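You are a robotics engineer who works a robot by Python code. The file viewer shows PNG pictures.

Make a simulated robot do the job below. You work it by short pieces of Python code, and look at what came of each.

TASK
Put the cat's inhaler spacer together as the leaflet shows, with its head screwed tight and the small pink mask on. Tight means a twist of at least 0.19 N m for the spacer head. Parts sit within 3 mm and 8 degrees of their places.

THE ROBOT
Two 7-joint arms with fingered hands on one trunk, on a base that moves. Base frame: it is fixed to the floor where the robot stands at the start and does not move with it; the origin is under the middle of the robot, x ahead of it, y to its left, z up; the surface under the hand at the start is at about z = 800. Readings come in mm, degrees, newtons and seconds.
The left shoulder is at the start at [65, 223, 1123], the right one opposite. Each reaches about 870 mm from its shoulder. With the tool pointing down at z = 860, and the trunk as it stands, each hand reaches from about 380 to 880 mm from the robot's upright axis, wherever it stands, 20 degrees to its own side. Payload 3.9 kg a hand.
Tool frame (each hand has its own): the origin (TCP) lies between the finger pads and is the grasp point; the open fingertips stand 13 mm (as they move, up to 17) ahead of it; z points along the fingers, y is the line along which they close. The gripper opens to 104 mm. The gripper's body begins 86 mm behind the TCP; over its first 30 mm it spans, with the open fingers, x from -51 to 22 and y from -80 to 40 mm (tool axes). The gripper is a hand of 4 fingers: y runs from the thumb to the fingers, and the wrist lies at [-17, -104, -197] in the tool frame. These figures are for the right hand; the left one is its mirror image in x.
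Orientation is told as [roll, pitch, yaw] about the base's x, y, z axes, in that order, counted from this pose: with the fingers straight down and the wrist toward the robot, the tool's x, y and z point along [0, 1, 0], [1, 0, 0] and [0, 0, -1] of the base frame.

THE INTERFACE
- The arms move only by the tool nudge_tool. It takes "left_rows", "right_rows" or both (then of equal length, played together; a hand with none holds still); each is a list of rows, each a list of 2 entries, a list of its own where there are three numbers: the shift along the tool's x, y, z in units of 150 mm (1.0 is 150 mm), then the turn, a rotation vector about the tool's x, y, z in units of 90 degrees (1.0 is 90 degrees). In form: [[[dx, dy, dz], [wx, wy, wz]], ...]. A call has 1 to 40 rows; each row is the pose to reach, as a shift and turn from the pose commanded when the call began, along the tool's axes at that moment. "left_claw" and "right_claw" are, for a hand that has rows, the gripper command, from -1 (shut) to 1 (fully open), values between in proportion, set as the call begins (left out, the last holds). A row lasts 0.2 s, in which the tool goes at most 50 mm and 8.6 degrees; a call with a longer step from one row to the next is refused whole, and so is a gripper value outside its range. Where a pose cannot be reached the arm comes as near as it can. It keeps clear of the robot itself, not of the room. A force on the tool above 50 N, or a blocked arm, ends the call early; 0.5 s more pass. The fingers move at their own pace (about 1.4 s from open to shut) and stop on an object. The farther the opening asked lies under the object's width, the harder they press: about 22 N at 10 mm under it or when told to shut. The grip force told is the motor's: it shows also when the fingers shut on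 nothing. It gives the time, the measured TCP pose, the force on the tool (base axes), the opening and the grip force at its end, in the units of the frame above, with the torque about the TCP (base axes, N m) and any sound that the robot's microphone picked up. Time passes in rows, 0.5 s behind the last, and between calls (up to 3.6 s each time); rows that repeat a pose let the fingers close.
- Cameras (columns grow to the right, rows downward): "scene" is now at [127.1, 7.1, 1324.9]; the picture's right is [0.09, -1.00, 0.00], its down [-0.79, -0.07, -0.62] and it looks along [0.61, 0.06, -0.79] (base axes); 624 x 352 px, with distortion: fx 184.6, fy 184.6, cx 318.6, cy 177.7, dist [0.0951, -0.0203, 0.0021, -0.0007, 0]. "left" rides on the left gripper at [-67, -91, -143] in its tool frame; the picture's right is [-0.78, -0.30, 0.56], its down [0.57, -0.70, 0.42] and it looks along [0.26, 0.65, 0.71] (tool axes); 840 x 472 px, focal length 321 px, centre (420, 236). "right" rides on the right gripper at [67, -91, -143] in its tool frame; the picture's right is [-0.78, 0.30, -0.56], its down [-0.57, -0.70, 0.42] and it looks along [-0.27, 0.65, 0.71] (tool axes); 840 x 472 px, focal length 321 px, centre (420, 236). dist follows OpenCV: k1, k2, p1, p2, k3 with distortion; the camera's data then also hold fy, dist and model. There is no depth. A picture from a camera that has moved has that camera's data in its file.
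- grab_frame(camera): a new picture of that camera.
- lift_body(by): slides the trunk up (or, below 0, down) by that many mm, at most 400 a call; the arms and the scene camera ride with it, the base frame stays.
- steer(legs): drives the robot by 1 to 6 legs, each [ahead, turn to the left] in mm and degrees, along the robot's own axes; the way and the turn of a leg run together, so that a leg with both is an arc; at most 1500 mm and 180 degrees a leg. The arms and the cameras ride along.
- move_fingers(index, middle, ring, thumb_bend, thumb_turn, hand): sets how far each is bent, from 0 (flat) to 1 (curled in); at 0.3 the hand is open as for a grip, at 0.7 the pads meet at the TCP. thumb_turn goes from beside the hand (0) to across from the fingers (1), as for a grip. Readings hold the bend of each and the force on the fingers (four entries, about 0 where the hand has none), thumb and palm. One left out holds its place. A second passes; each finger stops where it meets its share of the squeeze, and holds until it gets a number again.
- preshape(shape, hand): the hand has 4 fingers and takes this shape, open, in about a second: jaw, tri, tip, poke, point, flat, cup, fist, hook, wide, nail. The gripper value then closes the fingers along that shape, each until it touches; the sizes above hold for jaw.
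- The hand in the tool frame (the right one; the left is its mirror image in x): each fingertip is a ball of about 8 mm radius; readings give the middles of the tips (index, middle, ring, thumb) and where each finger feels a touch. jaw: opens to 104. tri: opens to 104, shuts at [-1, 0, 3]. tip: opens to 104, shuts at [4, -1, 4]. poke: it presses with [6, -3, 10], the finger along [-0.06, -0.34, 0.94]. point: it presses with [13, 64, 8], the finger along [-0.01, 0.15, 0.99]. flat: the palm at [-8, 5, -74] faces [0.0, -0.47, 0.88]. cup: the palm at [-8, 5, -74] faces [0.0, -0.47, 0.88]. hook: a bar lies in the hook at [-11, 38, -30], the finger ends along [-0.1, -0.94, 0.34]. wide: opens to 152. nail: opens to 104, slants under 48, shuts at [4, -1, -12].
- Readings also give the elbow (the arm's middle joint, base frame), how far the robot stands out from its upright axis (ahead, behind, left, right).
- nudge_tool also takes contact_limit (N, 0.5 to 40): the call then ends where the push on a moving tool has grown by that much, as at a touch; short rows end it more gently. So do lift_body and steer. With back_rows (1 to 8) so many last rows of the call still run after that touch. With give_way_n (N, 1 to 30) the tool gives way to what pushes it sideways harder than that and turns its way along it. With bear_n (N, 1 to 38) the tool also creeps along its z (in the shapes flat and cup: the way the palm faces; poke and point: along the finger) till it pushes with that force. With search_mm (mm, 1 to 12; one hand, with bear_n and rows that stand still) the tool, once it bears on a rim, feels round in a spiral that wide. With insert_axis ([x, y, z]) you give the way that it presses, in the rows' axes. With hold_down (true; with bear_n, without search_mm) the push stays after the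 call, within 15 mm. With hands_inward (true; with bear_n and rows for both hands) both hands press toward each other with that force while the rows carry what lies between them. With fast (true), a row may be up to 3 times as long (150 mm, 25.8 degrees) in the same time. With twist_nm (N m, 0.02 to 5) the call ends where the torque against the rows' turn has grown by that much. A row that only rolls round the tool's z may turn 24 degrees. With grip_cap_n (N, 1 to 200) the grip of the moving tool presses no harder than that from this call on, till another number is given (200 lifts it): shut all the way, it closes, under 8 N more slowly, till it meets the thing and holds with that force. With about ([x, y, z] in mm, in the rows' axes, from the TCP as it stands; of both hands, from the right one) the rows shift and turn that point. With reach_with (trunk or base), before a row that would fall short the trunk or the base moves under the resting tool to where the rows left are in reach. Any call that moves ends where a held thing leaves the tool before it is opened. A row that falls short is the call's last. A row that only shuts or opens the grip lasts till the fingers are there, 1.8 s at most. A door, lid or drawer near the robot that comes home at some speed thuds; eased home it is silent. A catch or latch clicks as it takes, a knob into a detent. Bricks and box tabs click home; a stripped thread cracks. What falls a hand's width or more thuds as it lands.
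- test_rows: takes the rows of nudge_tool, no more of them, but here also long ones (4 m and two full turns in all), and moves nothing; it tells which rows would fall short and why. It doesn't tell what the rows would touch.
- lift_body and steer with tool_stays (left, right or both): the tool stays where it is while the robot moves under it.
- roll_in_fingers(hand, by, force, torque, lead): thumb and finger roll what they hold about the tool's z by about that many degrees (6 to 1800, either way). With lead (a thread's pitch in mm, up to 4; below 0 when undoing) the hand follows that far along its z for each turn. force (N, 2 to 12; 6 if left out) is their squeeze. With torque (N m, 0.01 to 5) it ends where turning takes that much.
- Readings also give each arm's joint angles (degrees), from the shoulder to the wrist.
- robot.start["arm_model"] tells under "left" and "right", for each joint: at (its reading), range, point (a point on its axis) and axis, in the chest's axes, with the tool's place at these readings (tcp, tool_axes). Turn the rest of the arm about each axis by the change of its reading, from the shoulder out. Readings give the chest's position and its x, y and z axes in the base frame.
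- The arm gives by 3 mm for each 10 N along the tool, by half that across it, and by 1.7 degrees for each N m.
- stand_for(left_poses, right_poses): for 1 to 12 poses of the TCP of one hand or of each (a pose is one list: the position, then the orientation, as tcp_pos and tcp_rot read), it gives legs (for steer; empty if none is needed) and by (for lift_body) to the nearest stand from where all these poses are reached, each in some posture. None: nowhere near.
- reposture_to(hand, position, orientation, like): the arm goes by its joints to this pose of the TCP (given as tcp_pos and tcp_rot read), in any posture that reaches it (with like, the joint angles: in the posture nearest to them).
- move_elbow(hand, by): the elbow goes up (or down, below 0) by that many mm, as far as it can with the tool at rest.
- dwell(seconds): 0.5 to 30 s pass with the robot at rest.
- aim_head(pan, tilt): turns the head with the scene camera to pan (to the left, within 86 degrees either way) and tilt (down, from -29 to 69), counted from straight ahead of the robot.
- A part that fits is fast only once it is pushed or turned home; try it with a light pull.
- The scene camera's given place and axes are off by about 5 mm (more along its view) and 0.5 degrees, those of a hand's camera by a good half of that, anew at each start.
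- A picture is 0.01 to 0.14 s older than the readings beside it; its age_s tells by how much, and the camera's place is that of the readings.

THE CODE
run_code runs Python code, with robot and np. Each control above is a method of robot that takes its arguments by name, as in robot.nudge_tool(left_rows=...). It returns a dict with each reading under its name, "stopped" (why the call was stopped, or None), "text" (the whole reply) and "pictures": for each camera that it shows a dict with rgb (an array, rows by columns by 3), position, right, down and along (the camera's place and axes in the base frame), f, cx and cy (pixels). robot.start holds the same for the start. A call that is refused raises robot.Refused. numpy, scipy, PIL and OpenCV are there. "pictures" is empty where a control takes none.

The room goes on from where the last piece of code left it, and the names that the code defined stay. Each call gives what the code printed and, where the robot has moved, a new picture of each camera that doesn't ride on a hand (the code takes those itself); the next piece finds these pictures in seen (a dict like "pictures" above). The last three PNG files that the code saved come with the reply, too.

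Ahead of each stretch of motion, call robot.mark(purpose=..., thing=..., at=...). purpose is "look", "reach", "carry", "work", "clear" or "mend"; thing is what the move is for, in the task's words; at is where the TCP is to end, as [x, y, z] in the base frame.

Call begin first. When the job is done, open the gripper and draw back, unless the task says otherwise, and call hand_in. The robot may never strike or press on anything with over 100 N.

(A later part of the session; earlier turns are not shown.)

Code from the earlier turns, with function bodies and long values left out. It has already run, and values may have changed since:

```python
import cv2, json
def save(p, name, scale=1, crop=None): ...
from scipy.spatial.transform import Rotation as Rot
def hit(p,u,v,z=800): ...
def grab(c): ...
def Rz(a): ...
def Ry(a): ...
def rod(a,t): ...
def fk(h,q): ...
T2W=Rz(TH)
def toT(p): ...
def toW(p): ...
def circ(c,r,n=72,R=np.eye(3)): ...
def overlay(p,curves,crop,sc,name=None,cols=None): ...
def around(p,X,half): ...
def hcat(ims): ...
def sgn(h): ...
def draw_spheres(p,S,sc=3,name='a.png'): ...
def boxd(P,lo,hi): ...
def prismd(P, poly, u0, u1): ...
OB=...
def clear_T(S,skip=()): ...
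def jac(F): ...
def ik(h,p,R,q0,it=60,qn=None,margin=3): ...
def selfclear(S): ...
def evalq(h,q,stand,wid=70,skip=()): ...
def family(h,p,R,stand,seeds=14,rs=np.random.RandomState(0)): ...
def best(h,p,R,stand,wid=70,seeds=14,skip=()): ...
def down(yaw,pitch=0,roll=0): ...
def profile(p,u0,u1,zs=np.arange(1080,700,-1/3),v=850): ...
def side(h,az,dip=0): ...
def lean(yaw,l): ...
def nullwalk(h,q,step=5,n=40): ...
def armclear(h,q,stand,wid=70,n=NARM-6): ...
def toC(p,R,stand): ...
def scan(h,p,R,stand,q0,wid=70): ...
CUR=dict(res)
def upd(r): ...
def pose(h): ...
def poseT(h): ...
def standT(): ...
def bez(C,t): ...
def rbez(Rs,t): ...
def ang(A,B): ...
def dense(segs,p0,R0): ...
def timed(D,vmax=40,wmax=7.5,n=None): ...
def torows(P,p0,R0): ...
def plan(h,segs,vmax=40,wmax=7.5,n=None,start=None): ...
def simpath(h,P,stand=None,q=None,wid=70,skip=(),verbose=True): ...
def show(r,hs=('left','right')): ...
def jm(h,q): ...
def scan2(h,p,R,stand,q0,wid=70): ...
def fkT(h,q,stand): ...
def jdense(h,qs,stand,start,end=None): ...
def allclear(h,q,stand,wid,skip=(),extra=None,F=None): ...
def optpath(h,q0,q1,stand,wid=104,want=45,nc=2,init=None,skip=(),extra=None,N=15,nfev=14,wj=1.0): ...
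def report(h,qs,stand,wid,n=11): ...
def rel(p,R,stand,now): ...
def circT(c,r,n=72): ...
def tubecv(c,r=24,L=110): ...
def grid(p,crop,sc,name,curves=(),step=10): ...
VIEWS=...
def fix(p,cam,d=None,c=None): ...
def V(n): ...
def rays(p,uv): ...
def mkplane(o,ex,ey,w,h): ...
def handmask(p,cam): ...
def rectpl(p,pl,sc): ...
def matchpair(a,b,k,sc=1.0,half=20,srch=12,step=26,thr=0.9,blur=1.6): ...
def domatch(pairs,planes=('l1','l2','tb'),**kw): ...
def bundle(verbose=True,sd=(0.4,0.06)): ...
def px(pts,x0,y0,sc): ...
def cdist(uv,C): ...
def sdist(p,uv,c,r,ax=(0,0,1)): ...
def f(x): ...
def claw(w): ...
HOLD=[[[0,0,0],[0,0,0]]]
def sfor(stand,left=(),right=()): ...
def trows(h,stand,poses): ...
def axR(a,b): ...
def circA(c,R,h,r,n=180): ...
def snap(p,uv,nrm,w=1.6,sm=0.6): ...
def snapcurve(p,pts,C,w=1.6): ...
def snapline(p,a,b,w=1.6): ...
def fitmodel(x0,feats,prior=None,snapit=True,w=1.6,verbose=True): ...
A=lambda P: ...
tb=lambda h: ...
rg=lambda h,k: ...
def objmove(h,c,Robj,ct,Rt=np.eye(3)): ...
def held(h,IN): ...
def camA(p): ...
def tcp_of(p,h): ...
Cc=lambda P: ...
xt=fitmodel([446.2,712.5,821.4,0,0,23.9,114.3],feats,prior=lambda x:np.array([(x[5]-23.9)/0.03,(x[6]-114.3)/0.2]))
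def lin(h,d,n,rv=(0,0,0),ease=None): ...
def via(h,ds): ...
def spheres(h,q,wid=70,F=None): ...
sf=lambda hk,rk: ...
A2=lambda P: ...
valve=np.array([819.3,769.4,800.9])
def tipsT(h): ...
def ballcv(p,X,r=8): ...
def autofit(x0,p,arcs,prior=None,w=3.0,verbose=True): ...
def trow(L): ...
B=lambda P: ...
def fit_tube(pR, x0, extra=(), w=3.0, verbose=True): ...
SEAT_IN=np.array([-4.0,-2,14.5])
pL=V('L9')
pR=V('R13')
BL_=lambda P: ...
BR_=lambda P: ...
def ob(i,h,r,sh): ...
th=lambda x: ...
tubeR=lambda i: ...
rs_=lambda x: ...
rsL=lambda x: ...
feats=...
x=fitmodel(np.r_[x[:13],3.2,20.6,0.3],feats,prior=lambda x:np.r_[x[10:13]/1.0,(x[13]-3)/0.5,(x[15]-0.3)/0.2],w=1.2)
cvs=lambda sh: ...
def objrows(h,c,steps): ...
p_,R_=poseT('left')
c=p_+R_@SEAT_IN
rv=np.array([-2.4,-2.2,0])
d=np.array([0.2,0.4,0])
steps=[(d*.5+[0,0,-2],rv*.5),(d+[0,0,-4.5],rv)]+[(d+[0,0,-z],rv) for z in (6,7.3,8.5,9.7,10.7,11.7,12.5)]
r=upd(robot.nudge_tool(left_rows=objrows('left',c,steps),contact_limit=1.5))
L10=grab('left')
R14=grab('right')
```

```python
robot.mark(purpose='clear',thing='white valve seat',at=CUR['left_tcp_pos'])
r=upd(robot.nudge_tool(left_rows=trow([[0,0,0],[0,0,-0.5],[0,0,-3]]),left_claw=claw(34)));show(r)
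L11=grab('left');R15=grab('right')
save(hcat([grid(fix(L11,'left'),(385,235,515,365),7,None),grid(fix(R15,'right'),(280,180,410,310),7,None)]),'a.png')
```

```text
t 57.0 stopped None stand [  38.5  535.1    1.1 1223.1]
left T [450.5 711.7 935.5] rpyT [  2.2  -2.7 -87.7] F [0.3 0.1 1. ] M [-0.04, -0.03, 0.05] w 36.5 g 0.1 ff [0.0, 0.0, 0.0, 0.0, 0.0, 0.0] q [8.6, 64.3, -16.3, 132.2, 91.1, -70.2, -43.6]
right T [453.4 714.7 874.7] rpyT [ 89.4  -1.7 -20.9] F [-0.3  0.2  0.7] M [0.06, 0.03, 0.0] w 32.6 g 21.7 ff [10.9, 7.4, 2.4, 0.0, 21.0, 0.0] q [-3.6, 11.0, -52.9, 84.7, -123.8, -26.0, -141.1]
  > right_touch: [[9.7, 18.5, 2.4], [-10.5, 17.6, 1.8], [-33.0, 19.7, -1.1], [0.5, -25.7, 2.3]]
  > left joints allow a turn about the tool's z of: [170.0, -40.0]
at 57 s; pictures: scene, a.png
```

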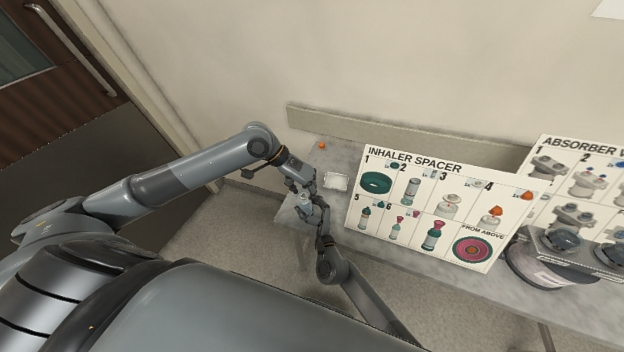

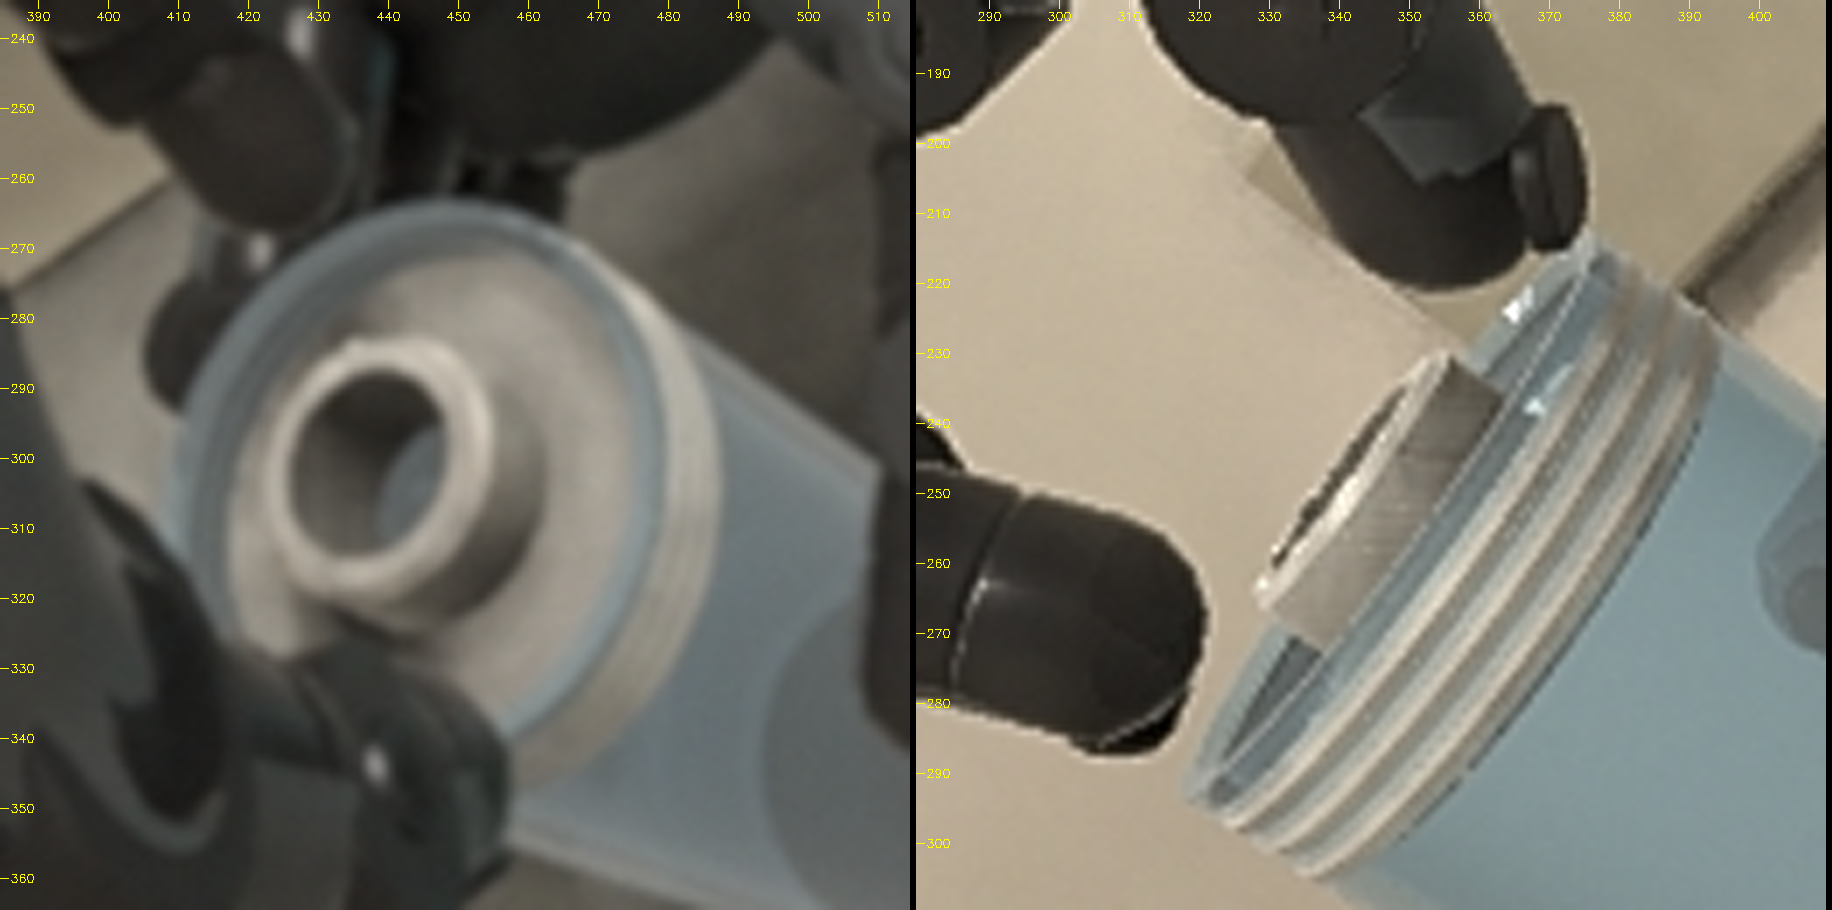

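```python
pL=fix(L11,'left');pR=fix(R15,'right')
BL_=lambda P:px(P,385,235,7);BR_=lambda P:px(np.array(P)-[916,0],280,180,7)
feats=tubeR(5)
BR_o=lambda P:px(P,270,170,9)
feats[0]=(pR,'c',BR_o([(935,400),(880,455)]),ob(5,0,23.9,0),1)
feats=[(pR,)+f[1:] for f in feats[1:]]+[
(pR,'c',BR_([(1280,622),(1240,680),(1205,742)]),ob(5,0,23.9,0),1),(pR,'c',BR_([(1472,360),(1510,310),(1560,258)]),ob(5,0,23.9,0),1),
(pR,'c',BR_([(1270,570),(1300,505),(1350,440),(1410,375)]),ob(0,0,9.6,0),1),
(pR,'s',BR_([(1455,365),(1495,395)]),ob(0,-4,10.8,0),1),(pR,'s',BR_([(1268,610),(1315,648)]),ob(0,-4,10.8,0),1),
(pL,'c',BL_([(292,490),(310,410),(380,368),(440,400),(442,470),(390,545),(330,558),(295,515)]),ob(0,0,7.5,1),1),
(pL,'c',BL_([(175,440),(215,340),(290,255)]),ob(5,0,23.9,1),1),(pL,'c',BL_([(390,203),(470,198),(550,228)]),ob(5,0,23.9,1),1),
(pL,'s',BL_([(740,360),(870,460)]),ob(5,-30,23.9,1),1)]
x2=fitmodel(np.r_[447.2,713.5,924,-1,0,x[5:13]],feats,prior=lambda x:np.r_[x[10:13]/1.0],w=1.5)
print('boss top over rim',x2[:3]-x2[5:8])
# ledge in the empty tube (picture L3)
pl=V('L3');c3=xt[:3];R3_=axR(xt[3],xt[4]);Cc=lambda P:px(P,735,140,9)
fl=lambda k:(lambda y:(c3,R3_,114.2-y[0],y[k]))
y=fitmodel([9,21.5,19],[(pl,'c',Cc([(400,275),(480,215),(600,178),(720,172),(830,195)]),fl(1),1),(pl,'c',Cc([(410,330),(470,262),(570,222),(690,210),(800,232),(880,280)]),fl(2),1)],prior=lambda y:np.array([(y[1]-21.6)/0.2]))
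cvs=lambda sh:[circA(*ob(*a,sh)(x2),90) for a in((0,0,7.5),(0,-10,20.6),(0,-10,10.8),(5,0,23.9))]
save(hcat([grid(pL,(385,235,515,365),6,None,cvs(1)),grid(pR,(280,180,400,310),6,None,cvs(0))]),'a.png')
```

```text
x [446.68, 712.33, 924.53, -1.84, 0.28, 446.84, 712.09, 920.43, -0.67, -0.54, -0.15, -1.28, -2.61] +- [0.2, 0.18, 0.09, 0.74, 0.53, 0.18, 0.14, 0.06, 0.12, 0.11, 0.32, 0.68, 0.82]
  res [(21, 0.05, 0.04), (6, 0.1, 0.06), (38, -0.03, 0.35), (9, -0.11, 0.28), (8, 0.2, 0.32), (23, -0.03, 0.19), (3, 0.1, 0.19), (4, -0.14, 0.47), (87, 0.09, 0.09), (11, 0.02, 0.2), (10, -0.0, 0.08), (10, 0.01, 0.1)]
boss top over rim [-0.2  0.2  4.1]
x [8.25, 21.15, 17.01] +- [0.31, 0.2, 0.16]
  res [(26, -0.05, 0.21), (41, -0.04, 0.38)]
at 57 s; pictures: a.png
```

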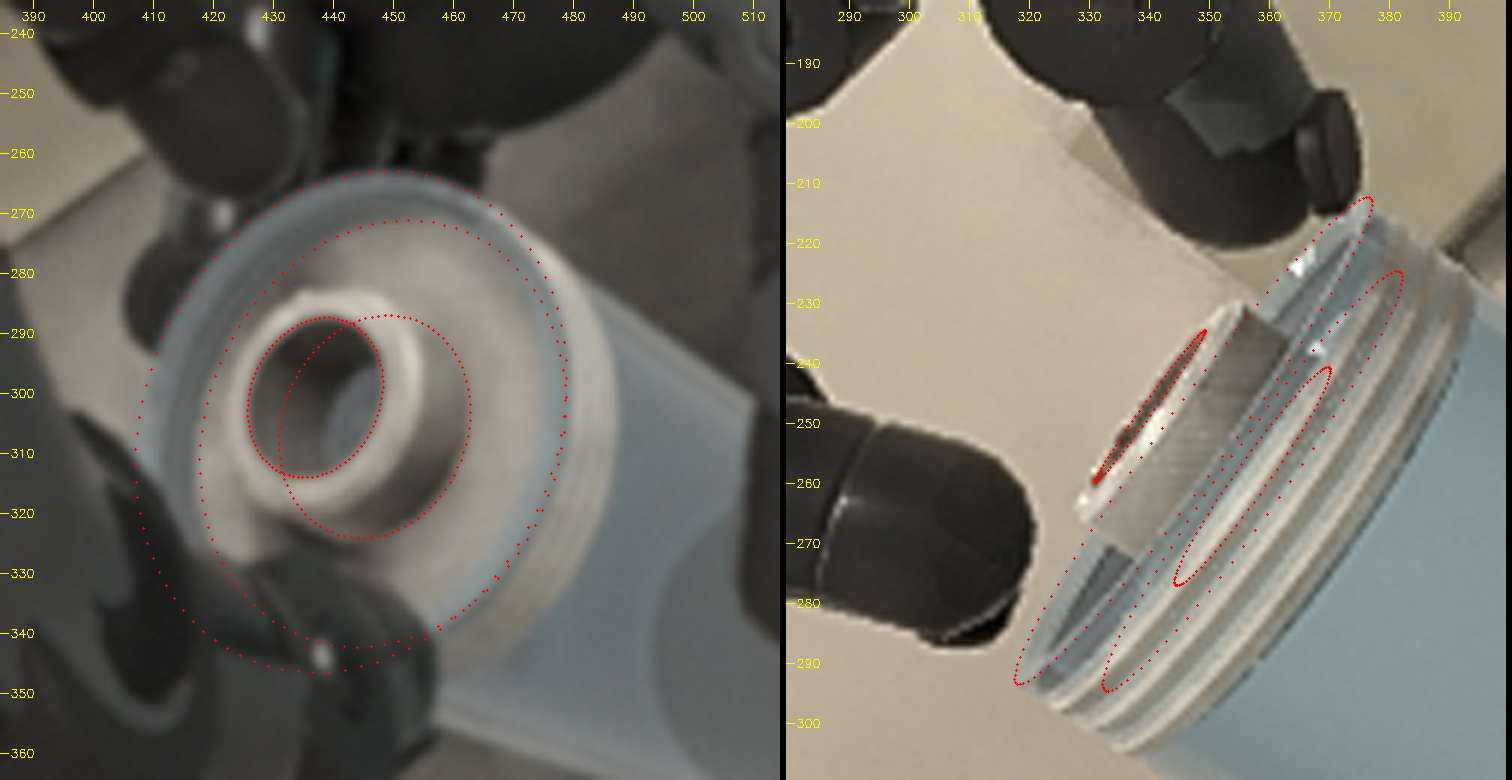

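```python
def lineT(v,z,u0=300,u1=930): return np.array([[v,u,z] for u in np.linspace(u0,u1,60)])@T2W.T
cvr=[lineT(850,855),lineT(850,962),lineT(850,801,300,806)]
save(np.vstack([overlay(V('L6'),cvr,(0,0,840,472),1.6)[:500],overlay(V('R7'),cvr,(0,0,840,472),1.6)[:450]]),'a.png')
OB['rail']=lambda P:boxd(P,[849,-2000,854],[900,940,963])
dtool=np.array([-9.3,41,1.2]);dtool/=np.linalg.norm(dtool)
def pinchR(az,l,dt=dtool):
    """pinch line (thumb to index) points to azimuth az, hand leans by l about it"""
    zt=np.array([0,0,1.]);zt=zt-dt*(zt@dt);zt/=np.linalg.norm(zt)
    Bt=np.stack([np.cross(dt,zt),dt,zt],1)
    return lean(az,l)@Bt.T
PINV=np.array([-3.9,-1.8,3.8])
stn=standT()
for l in (30,36,42,48):
    Rv=pinchR(-89.3,l);gv=valve+[0,0,17.5]-Rv@PINV
    q,e=ik('left',*toC(gv,Rv,stn),[52,27,-35,40,81,-40,-92]);m=evalq('left',q,stn,36)
    print(l,np.round(q),round(e,1),{k:round(v) for k,v in m.items() if v<60})
```

```text
30 [  60.   23.  -24.   23.   91.  -50. -109.] 8.8 {'wall': 27, 'rail': 6}
36 [  59.   22.  -18.   21.   91.  -50. -119.] 0.4 {'wall': 27, 'rail': 6, 'table': 56}
42 [  49.   27.  -25.   39.   96.  -43. -116.] 0.0 {'wall': 32, 'rail': 11, 'table': 51}
48 [  44.   27.  -22.   44.   98.  -39. -121.] 0.0 {'wall': 37, 'rail': 16, 'table': 46}
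at 57 s; pictures: a.png
```

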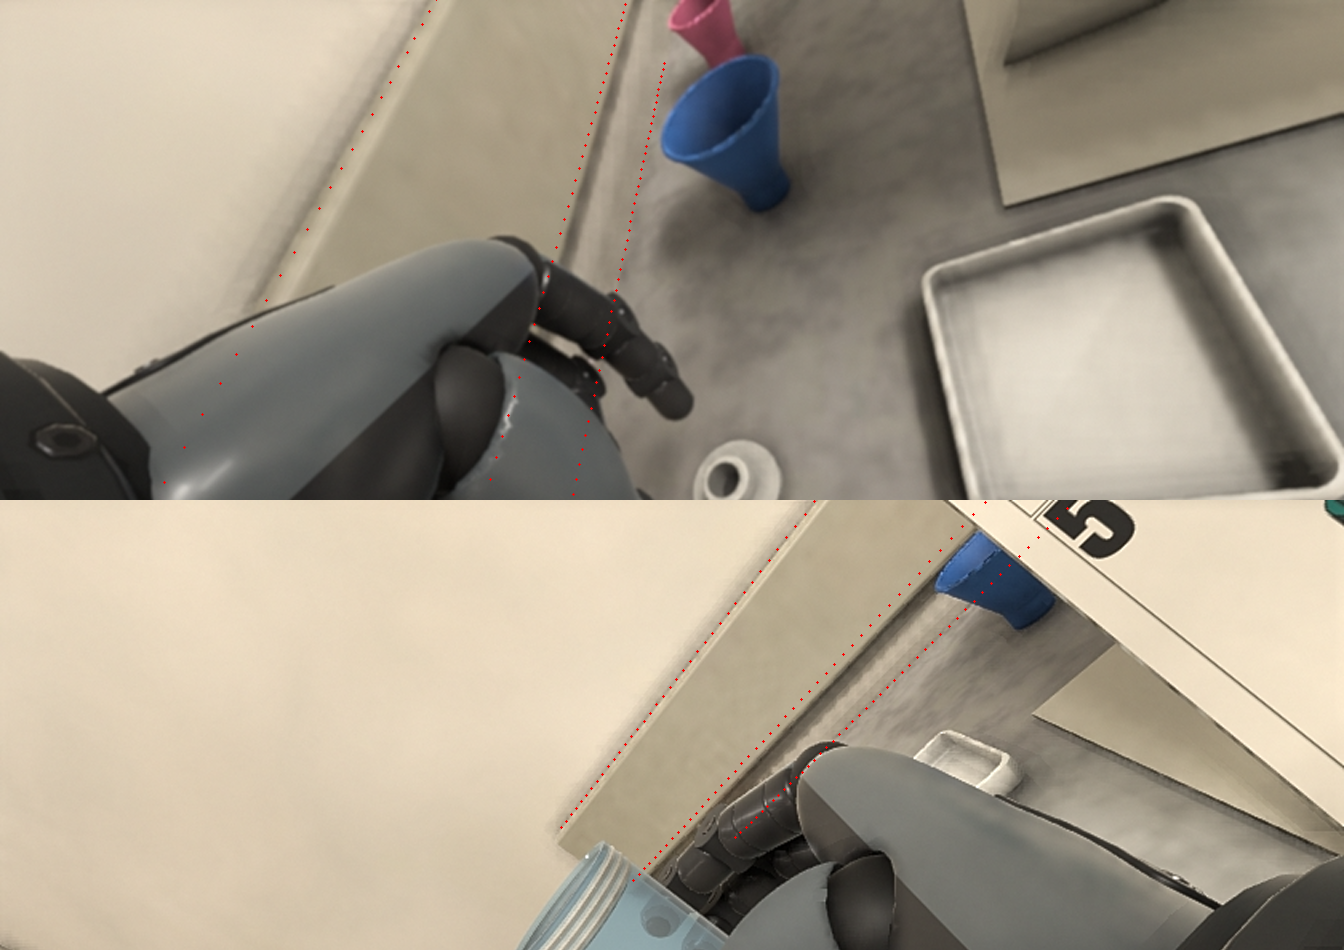

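```python
OB['rail']=lambda P:boxd(P,[849,-2000,850],[900,940,963])
stn=standT()
def spheresT(h,wid,q=None,stand=None):
    stand=stand or standT();S=spheres(h,np.array(CUR[h+'_joint angles'] if q is None else q),wid);S[:,:3]=S[:,:3]@Rz(stand[2]).T+[stand[0],stand[1],stand[3]];return S
S=spheresT('left',36);S[:,:3]+=poseT('left')[0]-fkT('left',CUR['left_joint angles'],stn)[0];S[:,:3]=S[:,:3]@T2W.T
im=draw_spheres(fix(R15,'right'),S[26:],3,None);save(im[:1000,:1400],'a.png')
Rv=pinchR(-89.3,48);gv=valve+[0,0,17.5]-Rv@PINV
pre=gv+[-30,0,18]
p_,R_=poseT('left')
P,rowsL=plan('left',[([p_+[0,0,25],p_+[40,10,45],p_+[100,25,40]],[R_,rbez([R_,Rv],0.15)]),([p_+[170,42,35],pre+[-60,0,45],pre],[Rv,Rv])],vmax=38)
Q=simpath('left',P,wid=44,verbose=1)
t=robot.test_rows(left_rows=rowsL+torows([(gv,Rv)],p_,R_))['text'];print(t)
```

```text
0 [456. 713. 951.] [ 10  65 -15 132  93 -71 -43]  [('tube', 20), ('rhand', 39)]
1 [484. 720. 969.] [ 14  64 -14 128  94 -73 -44]  [('tube', 38), ('rhand', 57)]
2 [516. 728. 976.] [ 18  62 -15 123  94 -74 -46]  [('tube', 53), ('rhand', 63)]
3 [549. 736. 976.] [ 22  60 -17 117  93 -73 -50]  [('rhand', 69), ('tube', 76)]
4 [569. 741. 973.] [ 20  60 -16 118  89 -68 -53]  [('rhand', 77), ('tube', 91)]
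5 [593. 746. 965.] [ 18  58 -17 117  84 -62 -56]  [('rhand', 89), ('tube', 110)]
6 [621. 751. 953.] [ 17  56 -18 114  80 -56 -61]  [('rhand', 107), ('tray', 118)]
7 [651. 756. 938.] [ 18  53 -19 109  76 -50 -66]  [('tray', 103), ('rhand', 113)]
8 [680. 760. 920.] [ 19  49 -21 103  75 -45 -72]  [('tray', 87), ('tube', 106)]
9 [708. 763. 901.] [ 21  45 -22  96  76 -41 -79]  [('tray', 79), ('tube', 108)]
10 [736. 766. 882.] [ 24  42 -23  88  79 -38 -87]  [('tray', 81), ('rail', 98)]
11 [763. 768. 862.] [ 29  37 -23  77  84 -37 -96]  [('rail', 72), ('tray', 82)]
12 [781. 769. 848.] [  32   34  -23   69   87  -37 -103]  [('rail', 55), ('table', 70)]
13 [789. 769. 842.] [  34   33  -23   65   89  -37 -107]  [('rail', 46), ('table', 64)]
every row is in reach
left fingertips at the last pose, as now bent (base frame): [[1004.0, 467.0, 820.0], [987.0, 505.0, 863.0], [995.0, 512.0, 882.0], [1018.0, 519.0, 818.0]]
at 57 s; pictures: scene, a.png
```

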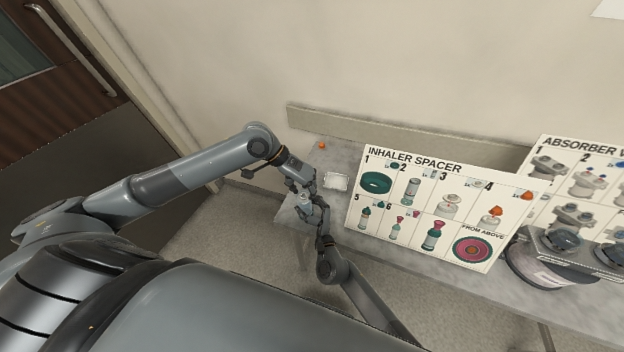

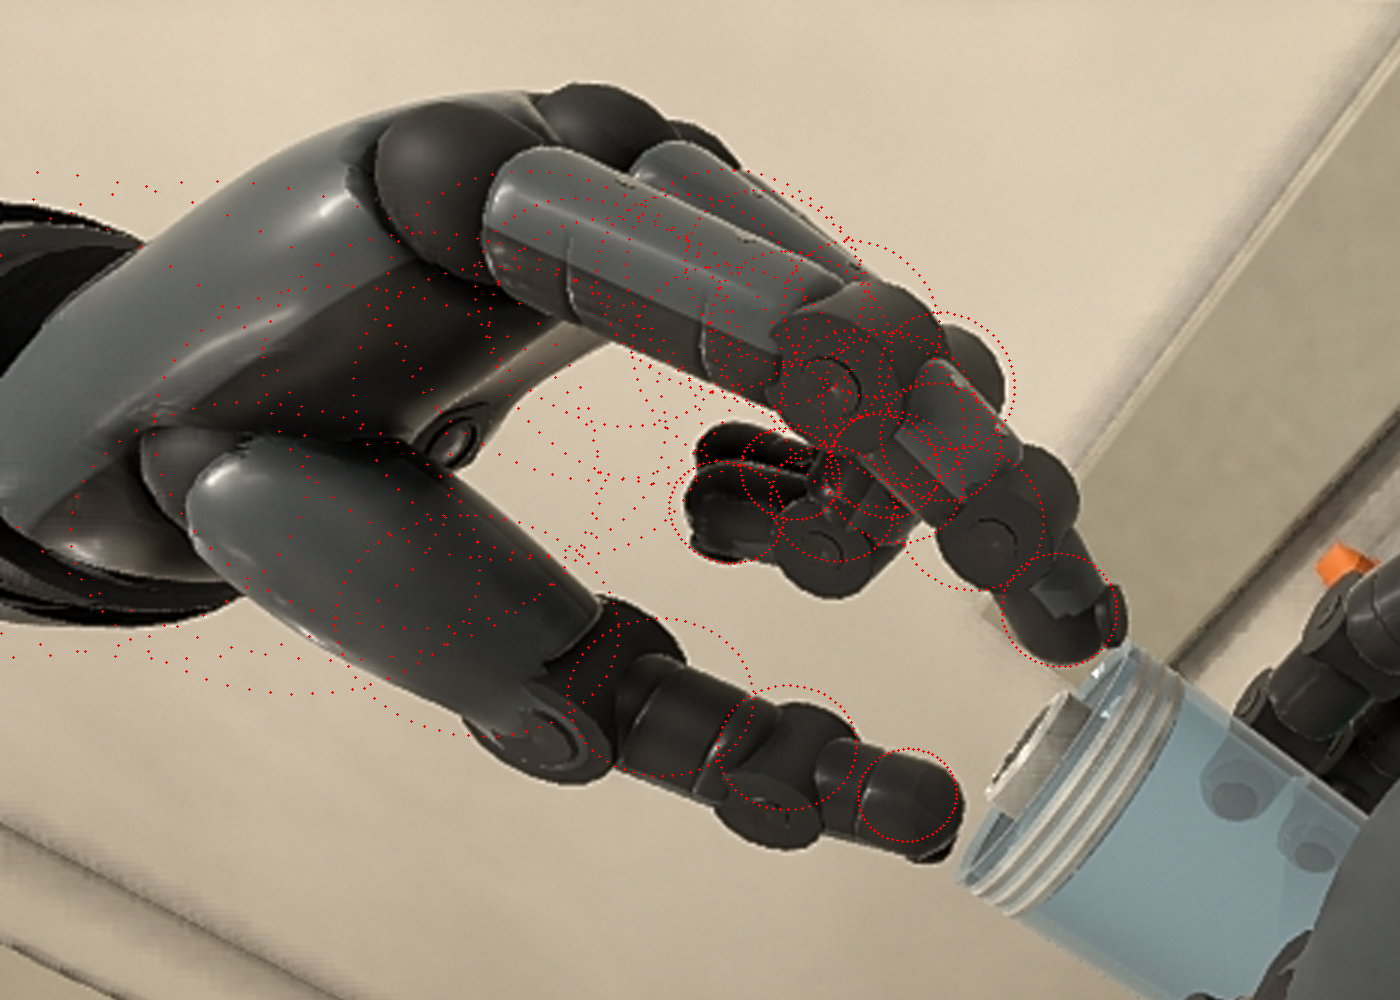

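```python
_sph2=spheres
def spheres(h,q,wid=70,F=None):
    F=F if F is not None else fk(h,q);p,R=F[0],F[1];s=sgn(h)
    E=np.array([[11,27,-84,14],[-11,29,-84,14],[-35,27,-86,14],[3,0,-108,20],[-30,0,-108,20],[0,-wid/2-22,-50,12]],float)
    E[:,0]*=s;E[:,:3]=E[:,:3]@R.T+p
    return np.vstack([_sph2(h,q,wid,F),E])
robot.mark(purpose='reach',thing='orange valve',at=toW(gv).tolist())
r=upd(robot.nudge_tool(left_rows=rowsL,left_claw=claw(42)));show(r);print(pre,r['left_fingertips'])
L12=grab('left');VIEWS['L12']=(L12,'left');R16=grab('right');print(tcp_of(L12,'left')[0])
cvv=[circT(valve+[0,0,1.5],16.6),circT(valve+[0,0,12.7],13),np.array([toW(valve+[0,k,27.5]) for k in np.linspace(-10,10,10)])]
print(around(V('L12'),toW(valve+[0,0,12]),60))
_=grid(V('L12'),around(V('L12'),toW(valve+[0,0,12]),60),9,'a.png',cvv);save(L12,'l.png',1.5)
```

```text
t 60.3 stopped None stand [  38.5  535.2    1.1 1223.2]
left T [789.1 766.6 844. ] rpyT [ 47.2 -10.4 -82.1] F [0.2 0.2 0.2] M [-0.03, 0.0, -0.04] w 42.0 g 0.0 ff [0.0, 0.1, 0.0, 0.0, 0.1, 0.0] q [34.2, 32.5, -22.6, 65.3, 88.1, -37.5, -106.4]
right T [453.4 714.8 874.8] rpyT [ 89.3  -1.6 -20.7] F [ 0.3 -0.   1.1] M [0.0, 0.02, -0.03] w 32.7 g 21.6 ff [10.9, 7.2, 2.8, 0.0, 21.1, 0.0] q [-3.6, 11.0, -52.9, 84.7, -123.8, -25.9, -141.1]
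  > right_touch: [[9.5, 19.0, 3.5], [-11.1, 18.4, 2.1], [-30.8, 19.3, -0.8], [0.6, -25.9, 2.3]]
  > left joints allow a turn about the tool's z of: [250.0, -70.0]
[789.3 768.6 842.1] [[-9.1, 28.1, 4.6], [10.9, -2.5, -46.2], [30.2, -7.4, -54.1], [0.0, -30.3, 2.5]]
[790.2 765.8 844. ]
(np.float64(401.9853072759988), np.float64(259.04917130030964), np.float64(521.9853072759988), np.float64(379.04917130030964))
at 60 s; pictures: scene, a.png, l.png
```

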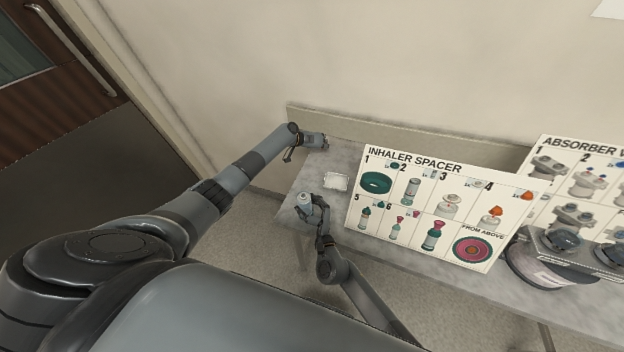

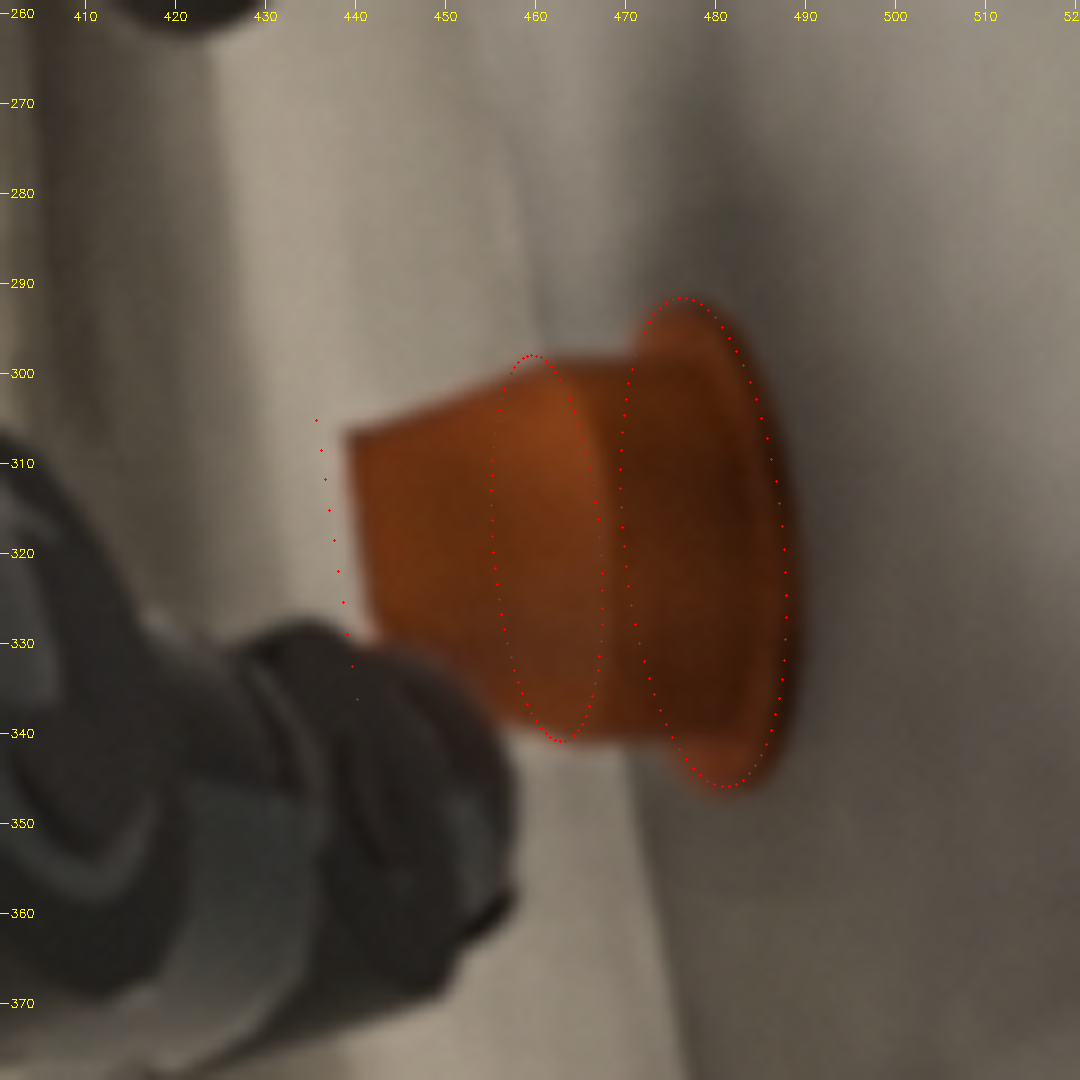

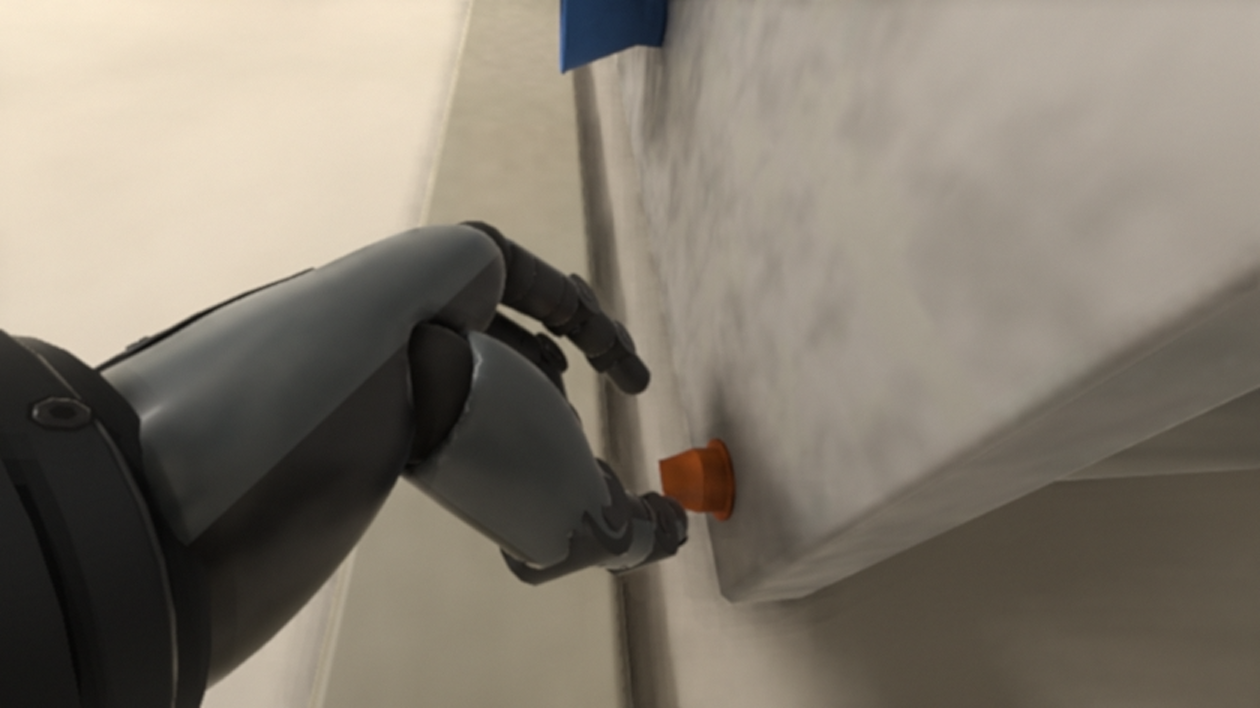

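```python
def plan_pic(h,pic,segs,**kw): return plan(h,segs,start=tcp_of(pic,h),**kw)
gv=valve+[0,0,17.0]-Rv@PINV
P,rowsL=plan_pic('left',L12,[([gv+[-14,0,3],gv],[Rv])],vmax=9)
r=upd(robot.nudge_tool(left_rows=rowsL,left_claw=claw(35)));show(r,['left']);print(gv,r['left_fingertips'])
L13=grab('left');pL=fix(L13,'left');pi,Ri=tcp_of(L13,'left');print(pi,'pinch',pi+Ri@PINV)
_=grid(pL,(380,220,500,350),9,'a.png',cvv+[ballcv(pL,pi+Ri@np.array(CUR['left_fingertips'][i]),7.5) for i in(0,3)])
```

```text
t 62.0 stopped None stand [  38.7  535.2    1.1 1223.2]
left T [820.4 770.9 822.7] rpyT [ 46.8 -10.7 -81.5] F [ 0.3 -0.1  0.4] M [0.0, 0.0, -0.01] w 35.7 g 0.0 ff [0.1, 0.1, 0.0, 0.0, 0.1, 0.1] q [44.3, 25.8, -18.7, 43.5, 94.4, -40.8, -121.4]
  > right_touch: [[9.0, 18.9, 3.2], [-11.2, 18.6, 1.5], [-30.2, 18.6, -1.0], [0.2, -26.7, 2.1]]
  > left joints allow a turn about the tool's z of: [30.0, -210.0]
[819.3 768.6 823.6] [[-8.9, 24.1, 4.4], [10.9, -4.3, -46.7], [30.2, -7.4, -54.1], [0.2, -26.3, 2.8]]
[820.  769.8 822.9] pinch [820.  770.5 817.2]
at 62 s; pictures: scene, a.png
```

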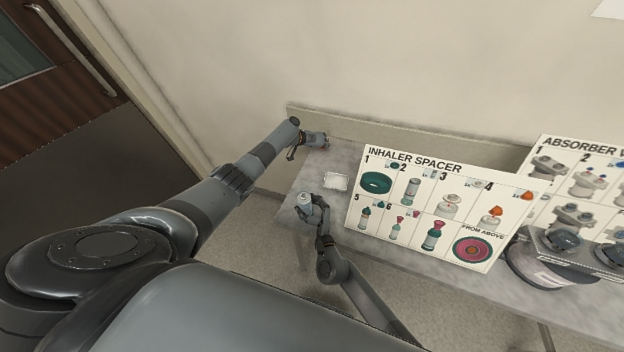

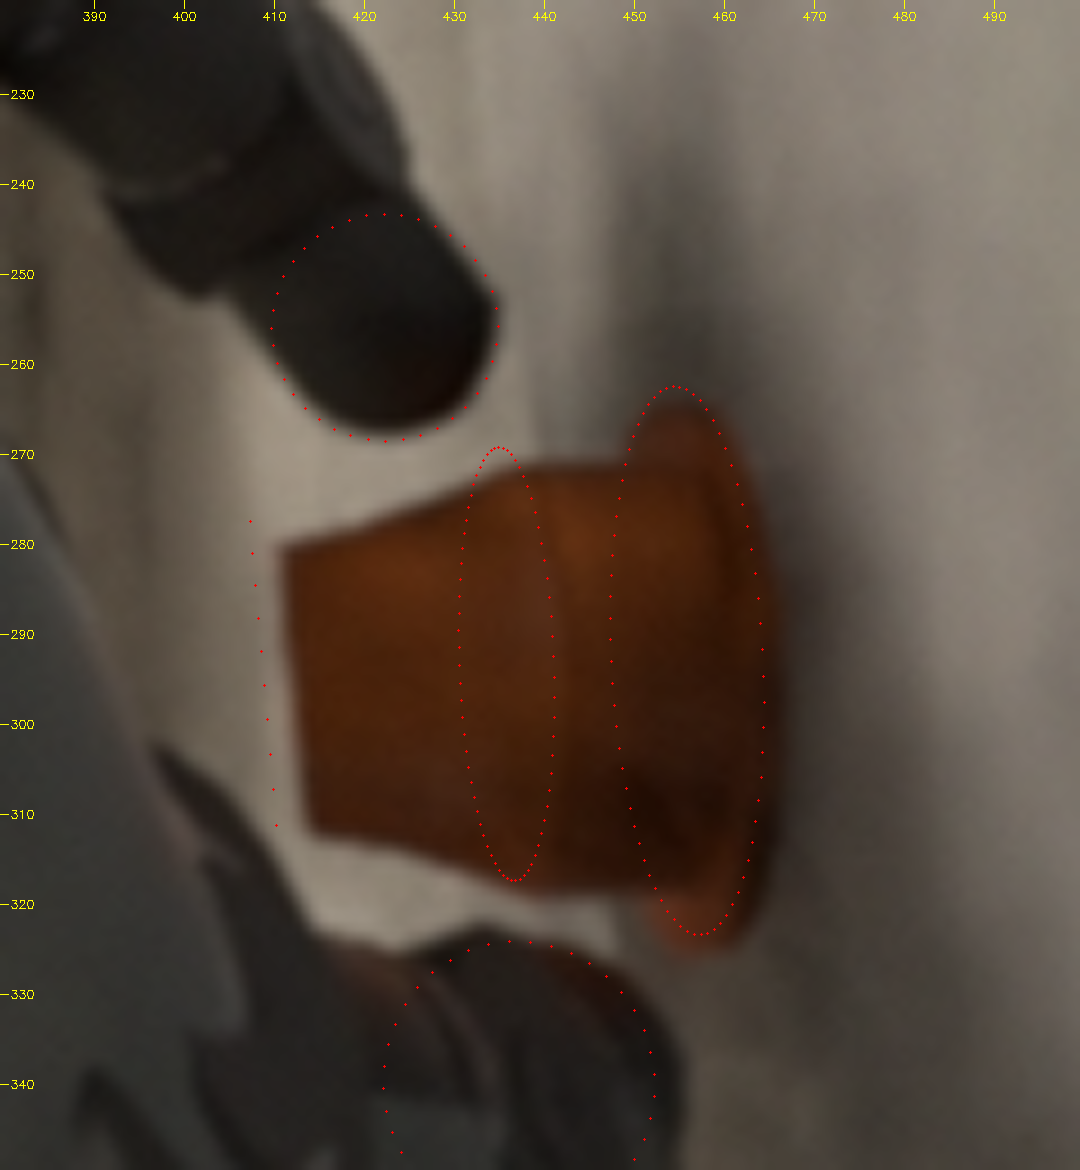

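```python
r=upd(robot.nudge_tool(left_rows=HOLD*3,left_claw=-1,grip_cap_n=6));show(r,['left']);print(r['left_fingertips'])
L14=grab('left');pL=fix(L14,'left')
_=grid(pL,(380,220,500,350),9,'a.png',cvv)
```

```text
t 63.9 stopped None stand [  38.6  535.1    1.1 1223.2]
left T [820.3 770.7 823.1] rpyT [ 46.8 -10.6 -81.5] F [ 1.1 -1.   1.2] M [0.0, -0.02, -0.01] w 20.2 g 5.6 ff [5.4, 0.0, 0.0, 0.0, 4.8, 0.0] q [44.3, 25.8, -18.7, 43.6, 94.4, -40.8, -121.3]
  > left_touch: [[-6.8, 12.5, 4.4], -, -, [-2.1, -10.9, 5.0]]
  > right_touch: [[8.8, 18.9, 3.2], [-10.9, 17.0, 1.7], [-30.8, 18.9, -2.4], [-0.3, -26.0, 0.4]]
  > left joints allow a turn about the tool's z of: [30.0, -210.0]
[[-8.1, 16.6, 4.8], [11.2, -3.2, -54.6], [30.0, -5.6, -63.5], [0.1, -18.2, 2.5]]
at 64 s; pictures: scene, a.png
```

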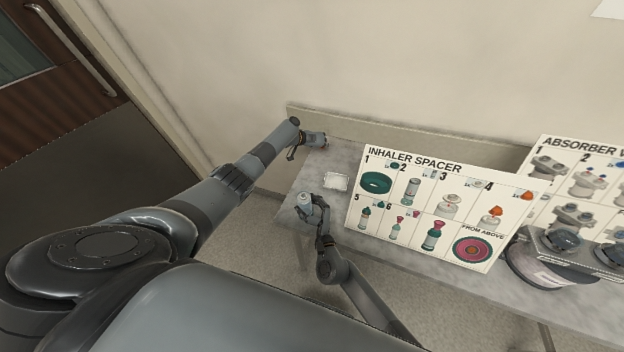

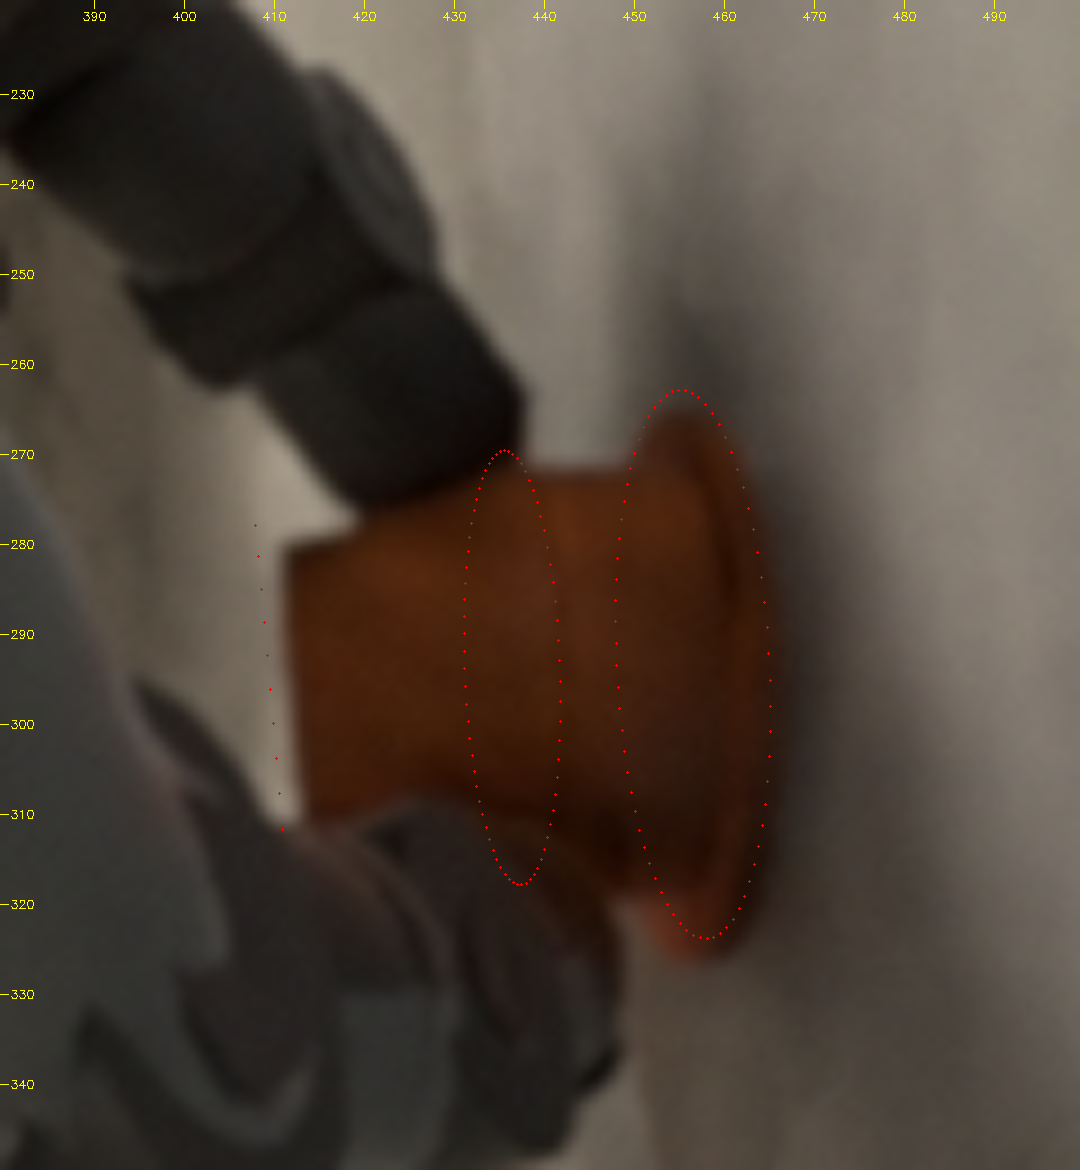

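```python
B9=lambda P:px(P,470,320,9)
pts=np.array([toT(hit(V('R7'),*a,805.3))[:2] for a in B9([(820,640),(845,560),(905,505),(990,478),(1070,487),(1115,530),(1110,590),(1060,660),(980,712),(910,725),(850,705)])])
e=cv2.fitEllipse(pts.astype(np.float32));print(e)
pi,Ri=tcp_of(L14,'left');VAL_IN=Ri.T@(valve+[-0.3,0.8,-0.3]-pi);print(VAL_IN)
top=np.array([446.9,712.2,920.4])
for rot in (0,-15,-30,-45,-60):
    Rt=Rz(rot)@Ri;pt=top+[0,0,12]-Rt@VAL_IN;pe=top+[0,0,-6]-Rt@VAL_IN
    for dz in (0,80,120):
        stx=(*standT()[:3],standT()[3]+dz)
        D=dense([([pi+[-100,0,140],pt+[0,0,60],pt],[Rt,Rt])],pi,Ri)[::5]
        Q=simpath('left',D,stx,verbose=False);q,e_=ik('left',*toC(pt,Rt,stx),Q[-1])
        print(rot,dz,np.round(q),round(e_,1),round(evalq('left',q,stx,24)['self']),round(evalq('left',q,stx,24)['rhand']))
    print(trows('left',standT(),D+[(pe,Rt)]))
```

```text
((446.99481201171875, 710.0538940429688), (15.710321426391602, 23.374183654785156), 176.99424743652344)
[-16.7  -5.   14.5]
0 0 [-25.  87. -18. 135. -59.  -3.  64.] 0.0 130 17
0 80 [-30.  56. -23. 139.  31. -18. -53.] 0.0 86 17
0 120 [  35.   32.  -35.   23.  145.  -96. -161.] 222.6 180 20
every row is in reach
-15 0 [  -7.  -17.   20.  138.   58. -109. -109.] 33.9 -72 26
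-15 80 [ -29.   39.   -5.  137.   77.  -47. -102.] 0.0 126 23
-15 120 [ -29.   30.   -6.  131.   75.  -52. -110.] 0.0 112 23
every row is in reach
-30 0 [ -21.   59.    5.  139.  105.  -52. -105.] 0.0 187 29
-30 80 [ -21.   39.   -1.  130.   92.  -63. -114.] 0.0 161 29
-30 120 [ -18.   -1.   11.  124.   68.  -95. -125.] 0.0 3 29
every row is in reach
-45 0 [ -11.   58.    2.  130.  116.  -68. -116.] 0.0 204 37
-45 80 [ -12.   34.    1.  122.   97.  -83. -122.] 0.0 164 37
-45 120 [ -12.   24.    3.  116.   89.  -89. -127.] 0.0 121 37
every row is in reach
-60 0 [   0.   57.   -3.  120.  121.  -83. -123.] 0.0 218 39
-60 80 [  -3.   37.   -2.  113.  103.  -94. -128.] 0.0 176 39
-60 120 [  -3.   33.   -3.  108.   98.  -96. -134.] 0.0 158 39
every row is in reach
at 64 s; pictures: scene
```

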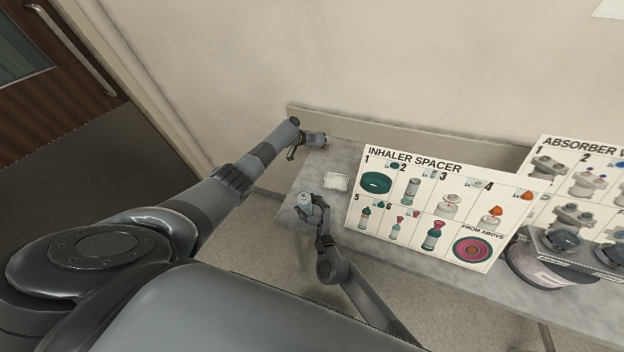

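```python
Rt=Rz(-4)@Ri;pt=top+[0,0,13]-Rt@VAL_IN
P,rowsL=plan_pic('left',L14,[([pi+[-4,0,14],pi+[-30,0,45],pi+[-100,0,95]],[Ri]),([pi+[-200,0,165],pt+[20,5,65],pt],[Rt,Rt])],vmax=30)
Q=simpath('left',P,wid=24,verbose=1)
t=robot.test_rows(left_rows=rowsL+torows([(pt-[0,0,20],Rt)],pi,Ri))['text'];print(t)
SR=spheresT('right',48)
print([round((np.linalg.norm(spheresT('left',24,q)[:,None,:3]-SR[None,:,:3],axis=2)-spheresT('left',24,q)[:,None,3]-SR[None,:,3]).min()) for q in Q])
```

```text
0 [813. 770. 836.] [  41   29  -21   52   92  -40 -114]  [('rail', 22), ('wall', 43)]
1 [794. 770. 858.] [  35   34  -23   66   88  -38 -103]  [('rail', 41), ('wall', 62)]
2 [773. 770. 877.] [ 31  38 -24  77  84 -37 -95]  [('rail', 63), ('wall', 84)]
3 [750. 770. 896.] [ 26  42 -24  86  80 -36 -88]  [('rail', 85), ('tray', 101)]
4 [727. 770. 913.] [ 22  46 -23  94  77 -36 -81]  [('tray', 102), ('rail', 108)]
5 [703. 769. 929.] [ 18  49 -21 102  75 -36 -77]  [('tray', 106), ('tube', 109)]
6 [678. 767. 944.] [ 14  52 -19 109  74 -37 -73]  [('tube', 106), ('tray', 113)]
7 [652. 764. 957.] [ 10  54 -17 115  72 -37 -70]  [('tube', 106), ('rhand', 114)]
8 [626. 759. 968.] [  5  56 -14 121  71 -37 -67]  [('rhand', 106), ('tube', 110)]
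9 [599. 753. 977.] [  0  58 -12 127  69 -37 -64]  [('rhand', 100), ('tube', 102)]
10 [572. 747. 984.] [ -5  59  -9 133  67 -36 -62]  [('rhand', 88), ('tube', 94)]
11 [544. 740. 989.] [-11  60  -6 138  65 -36 -60]  [('rhand', 79), ('tube', 82)]
12 [517. 732. 991.] [ -4   0  10 138  52 -90 -88] err 18.4 [('self', 8), ('tube', 70)]
13 [489. 724. 988.] [ -7   0  11 138  57 -90 -91] err 37.2 [('self', 8), ('tube', 52)]
14 [463. 716. 978.] [-11   0  12 138  62 -90 -94] err 51.4 [('self', 8), ('tube', 29)]
15 [451. 712. 964.] [-14   0  12 138  64 -90 -97] err 54.6 [('self', 8), ('tube', 12)]
16 [448. 711. 956.] [-15   0  11 138  64 -90 -98] err 54.0 [('tube', 6), ('self', 7)]
every row is in reach
left fingertips at the last pose, as now bent (base frame): [[632.0, 532.0, 929.0], [609.0, 568.0, 979.0], [617.0, 573.0, 997.0], [644.0, 566.0, 929.0]]
[149, 159, 156, 146, 140, 139, 140, 138, 128, 120, 109, 95, 86, 71, 51, 38, 33]
at 64 s; pictures: scene
```

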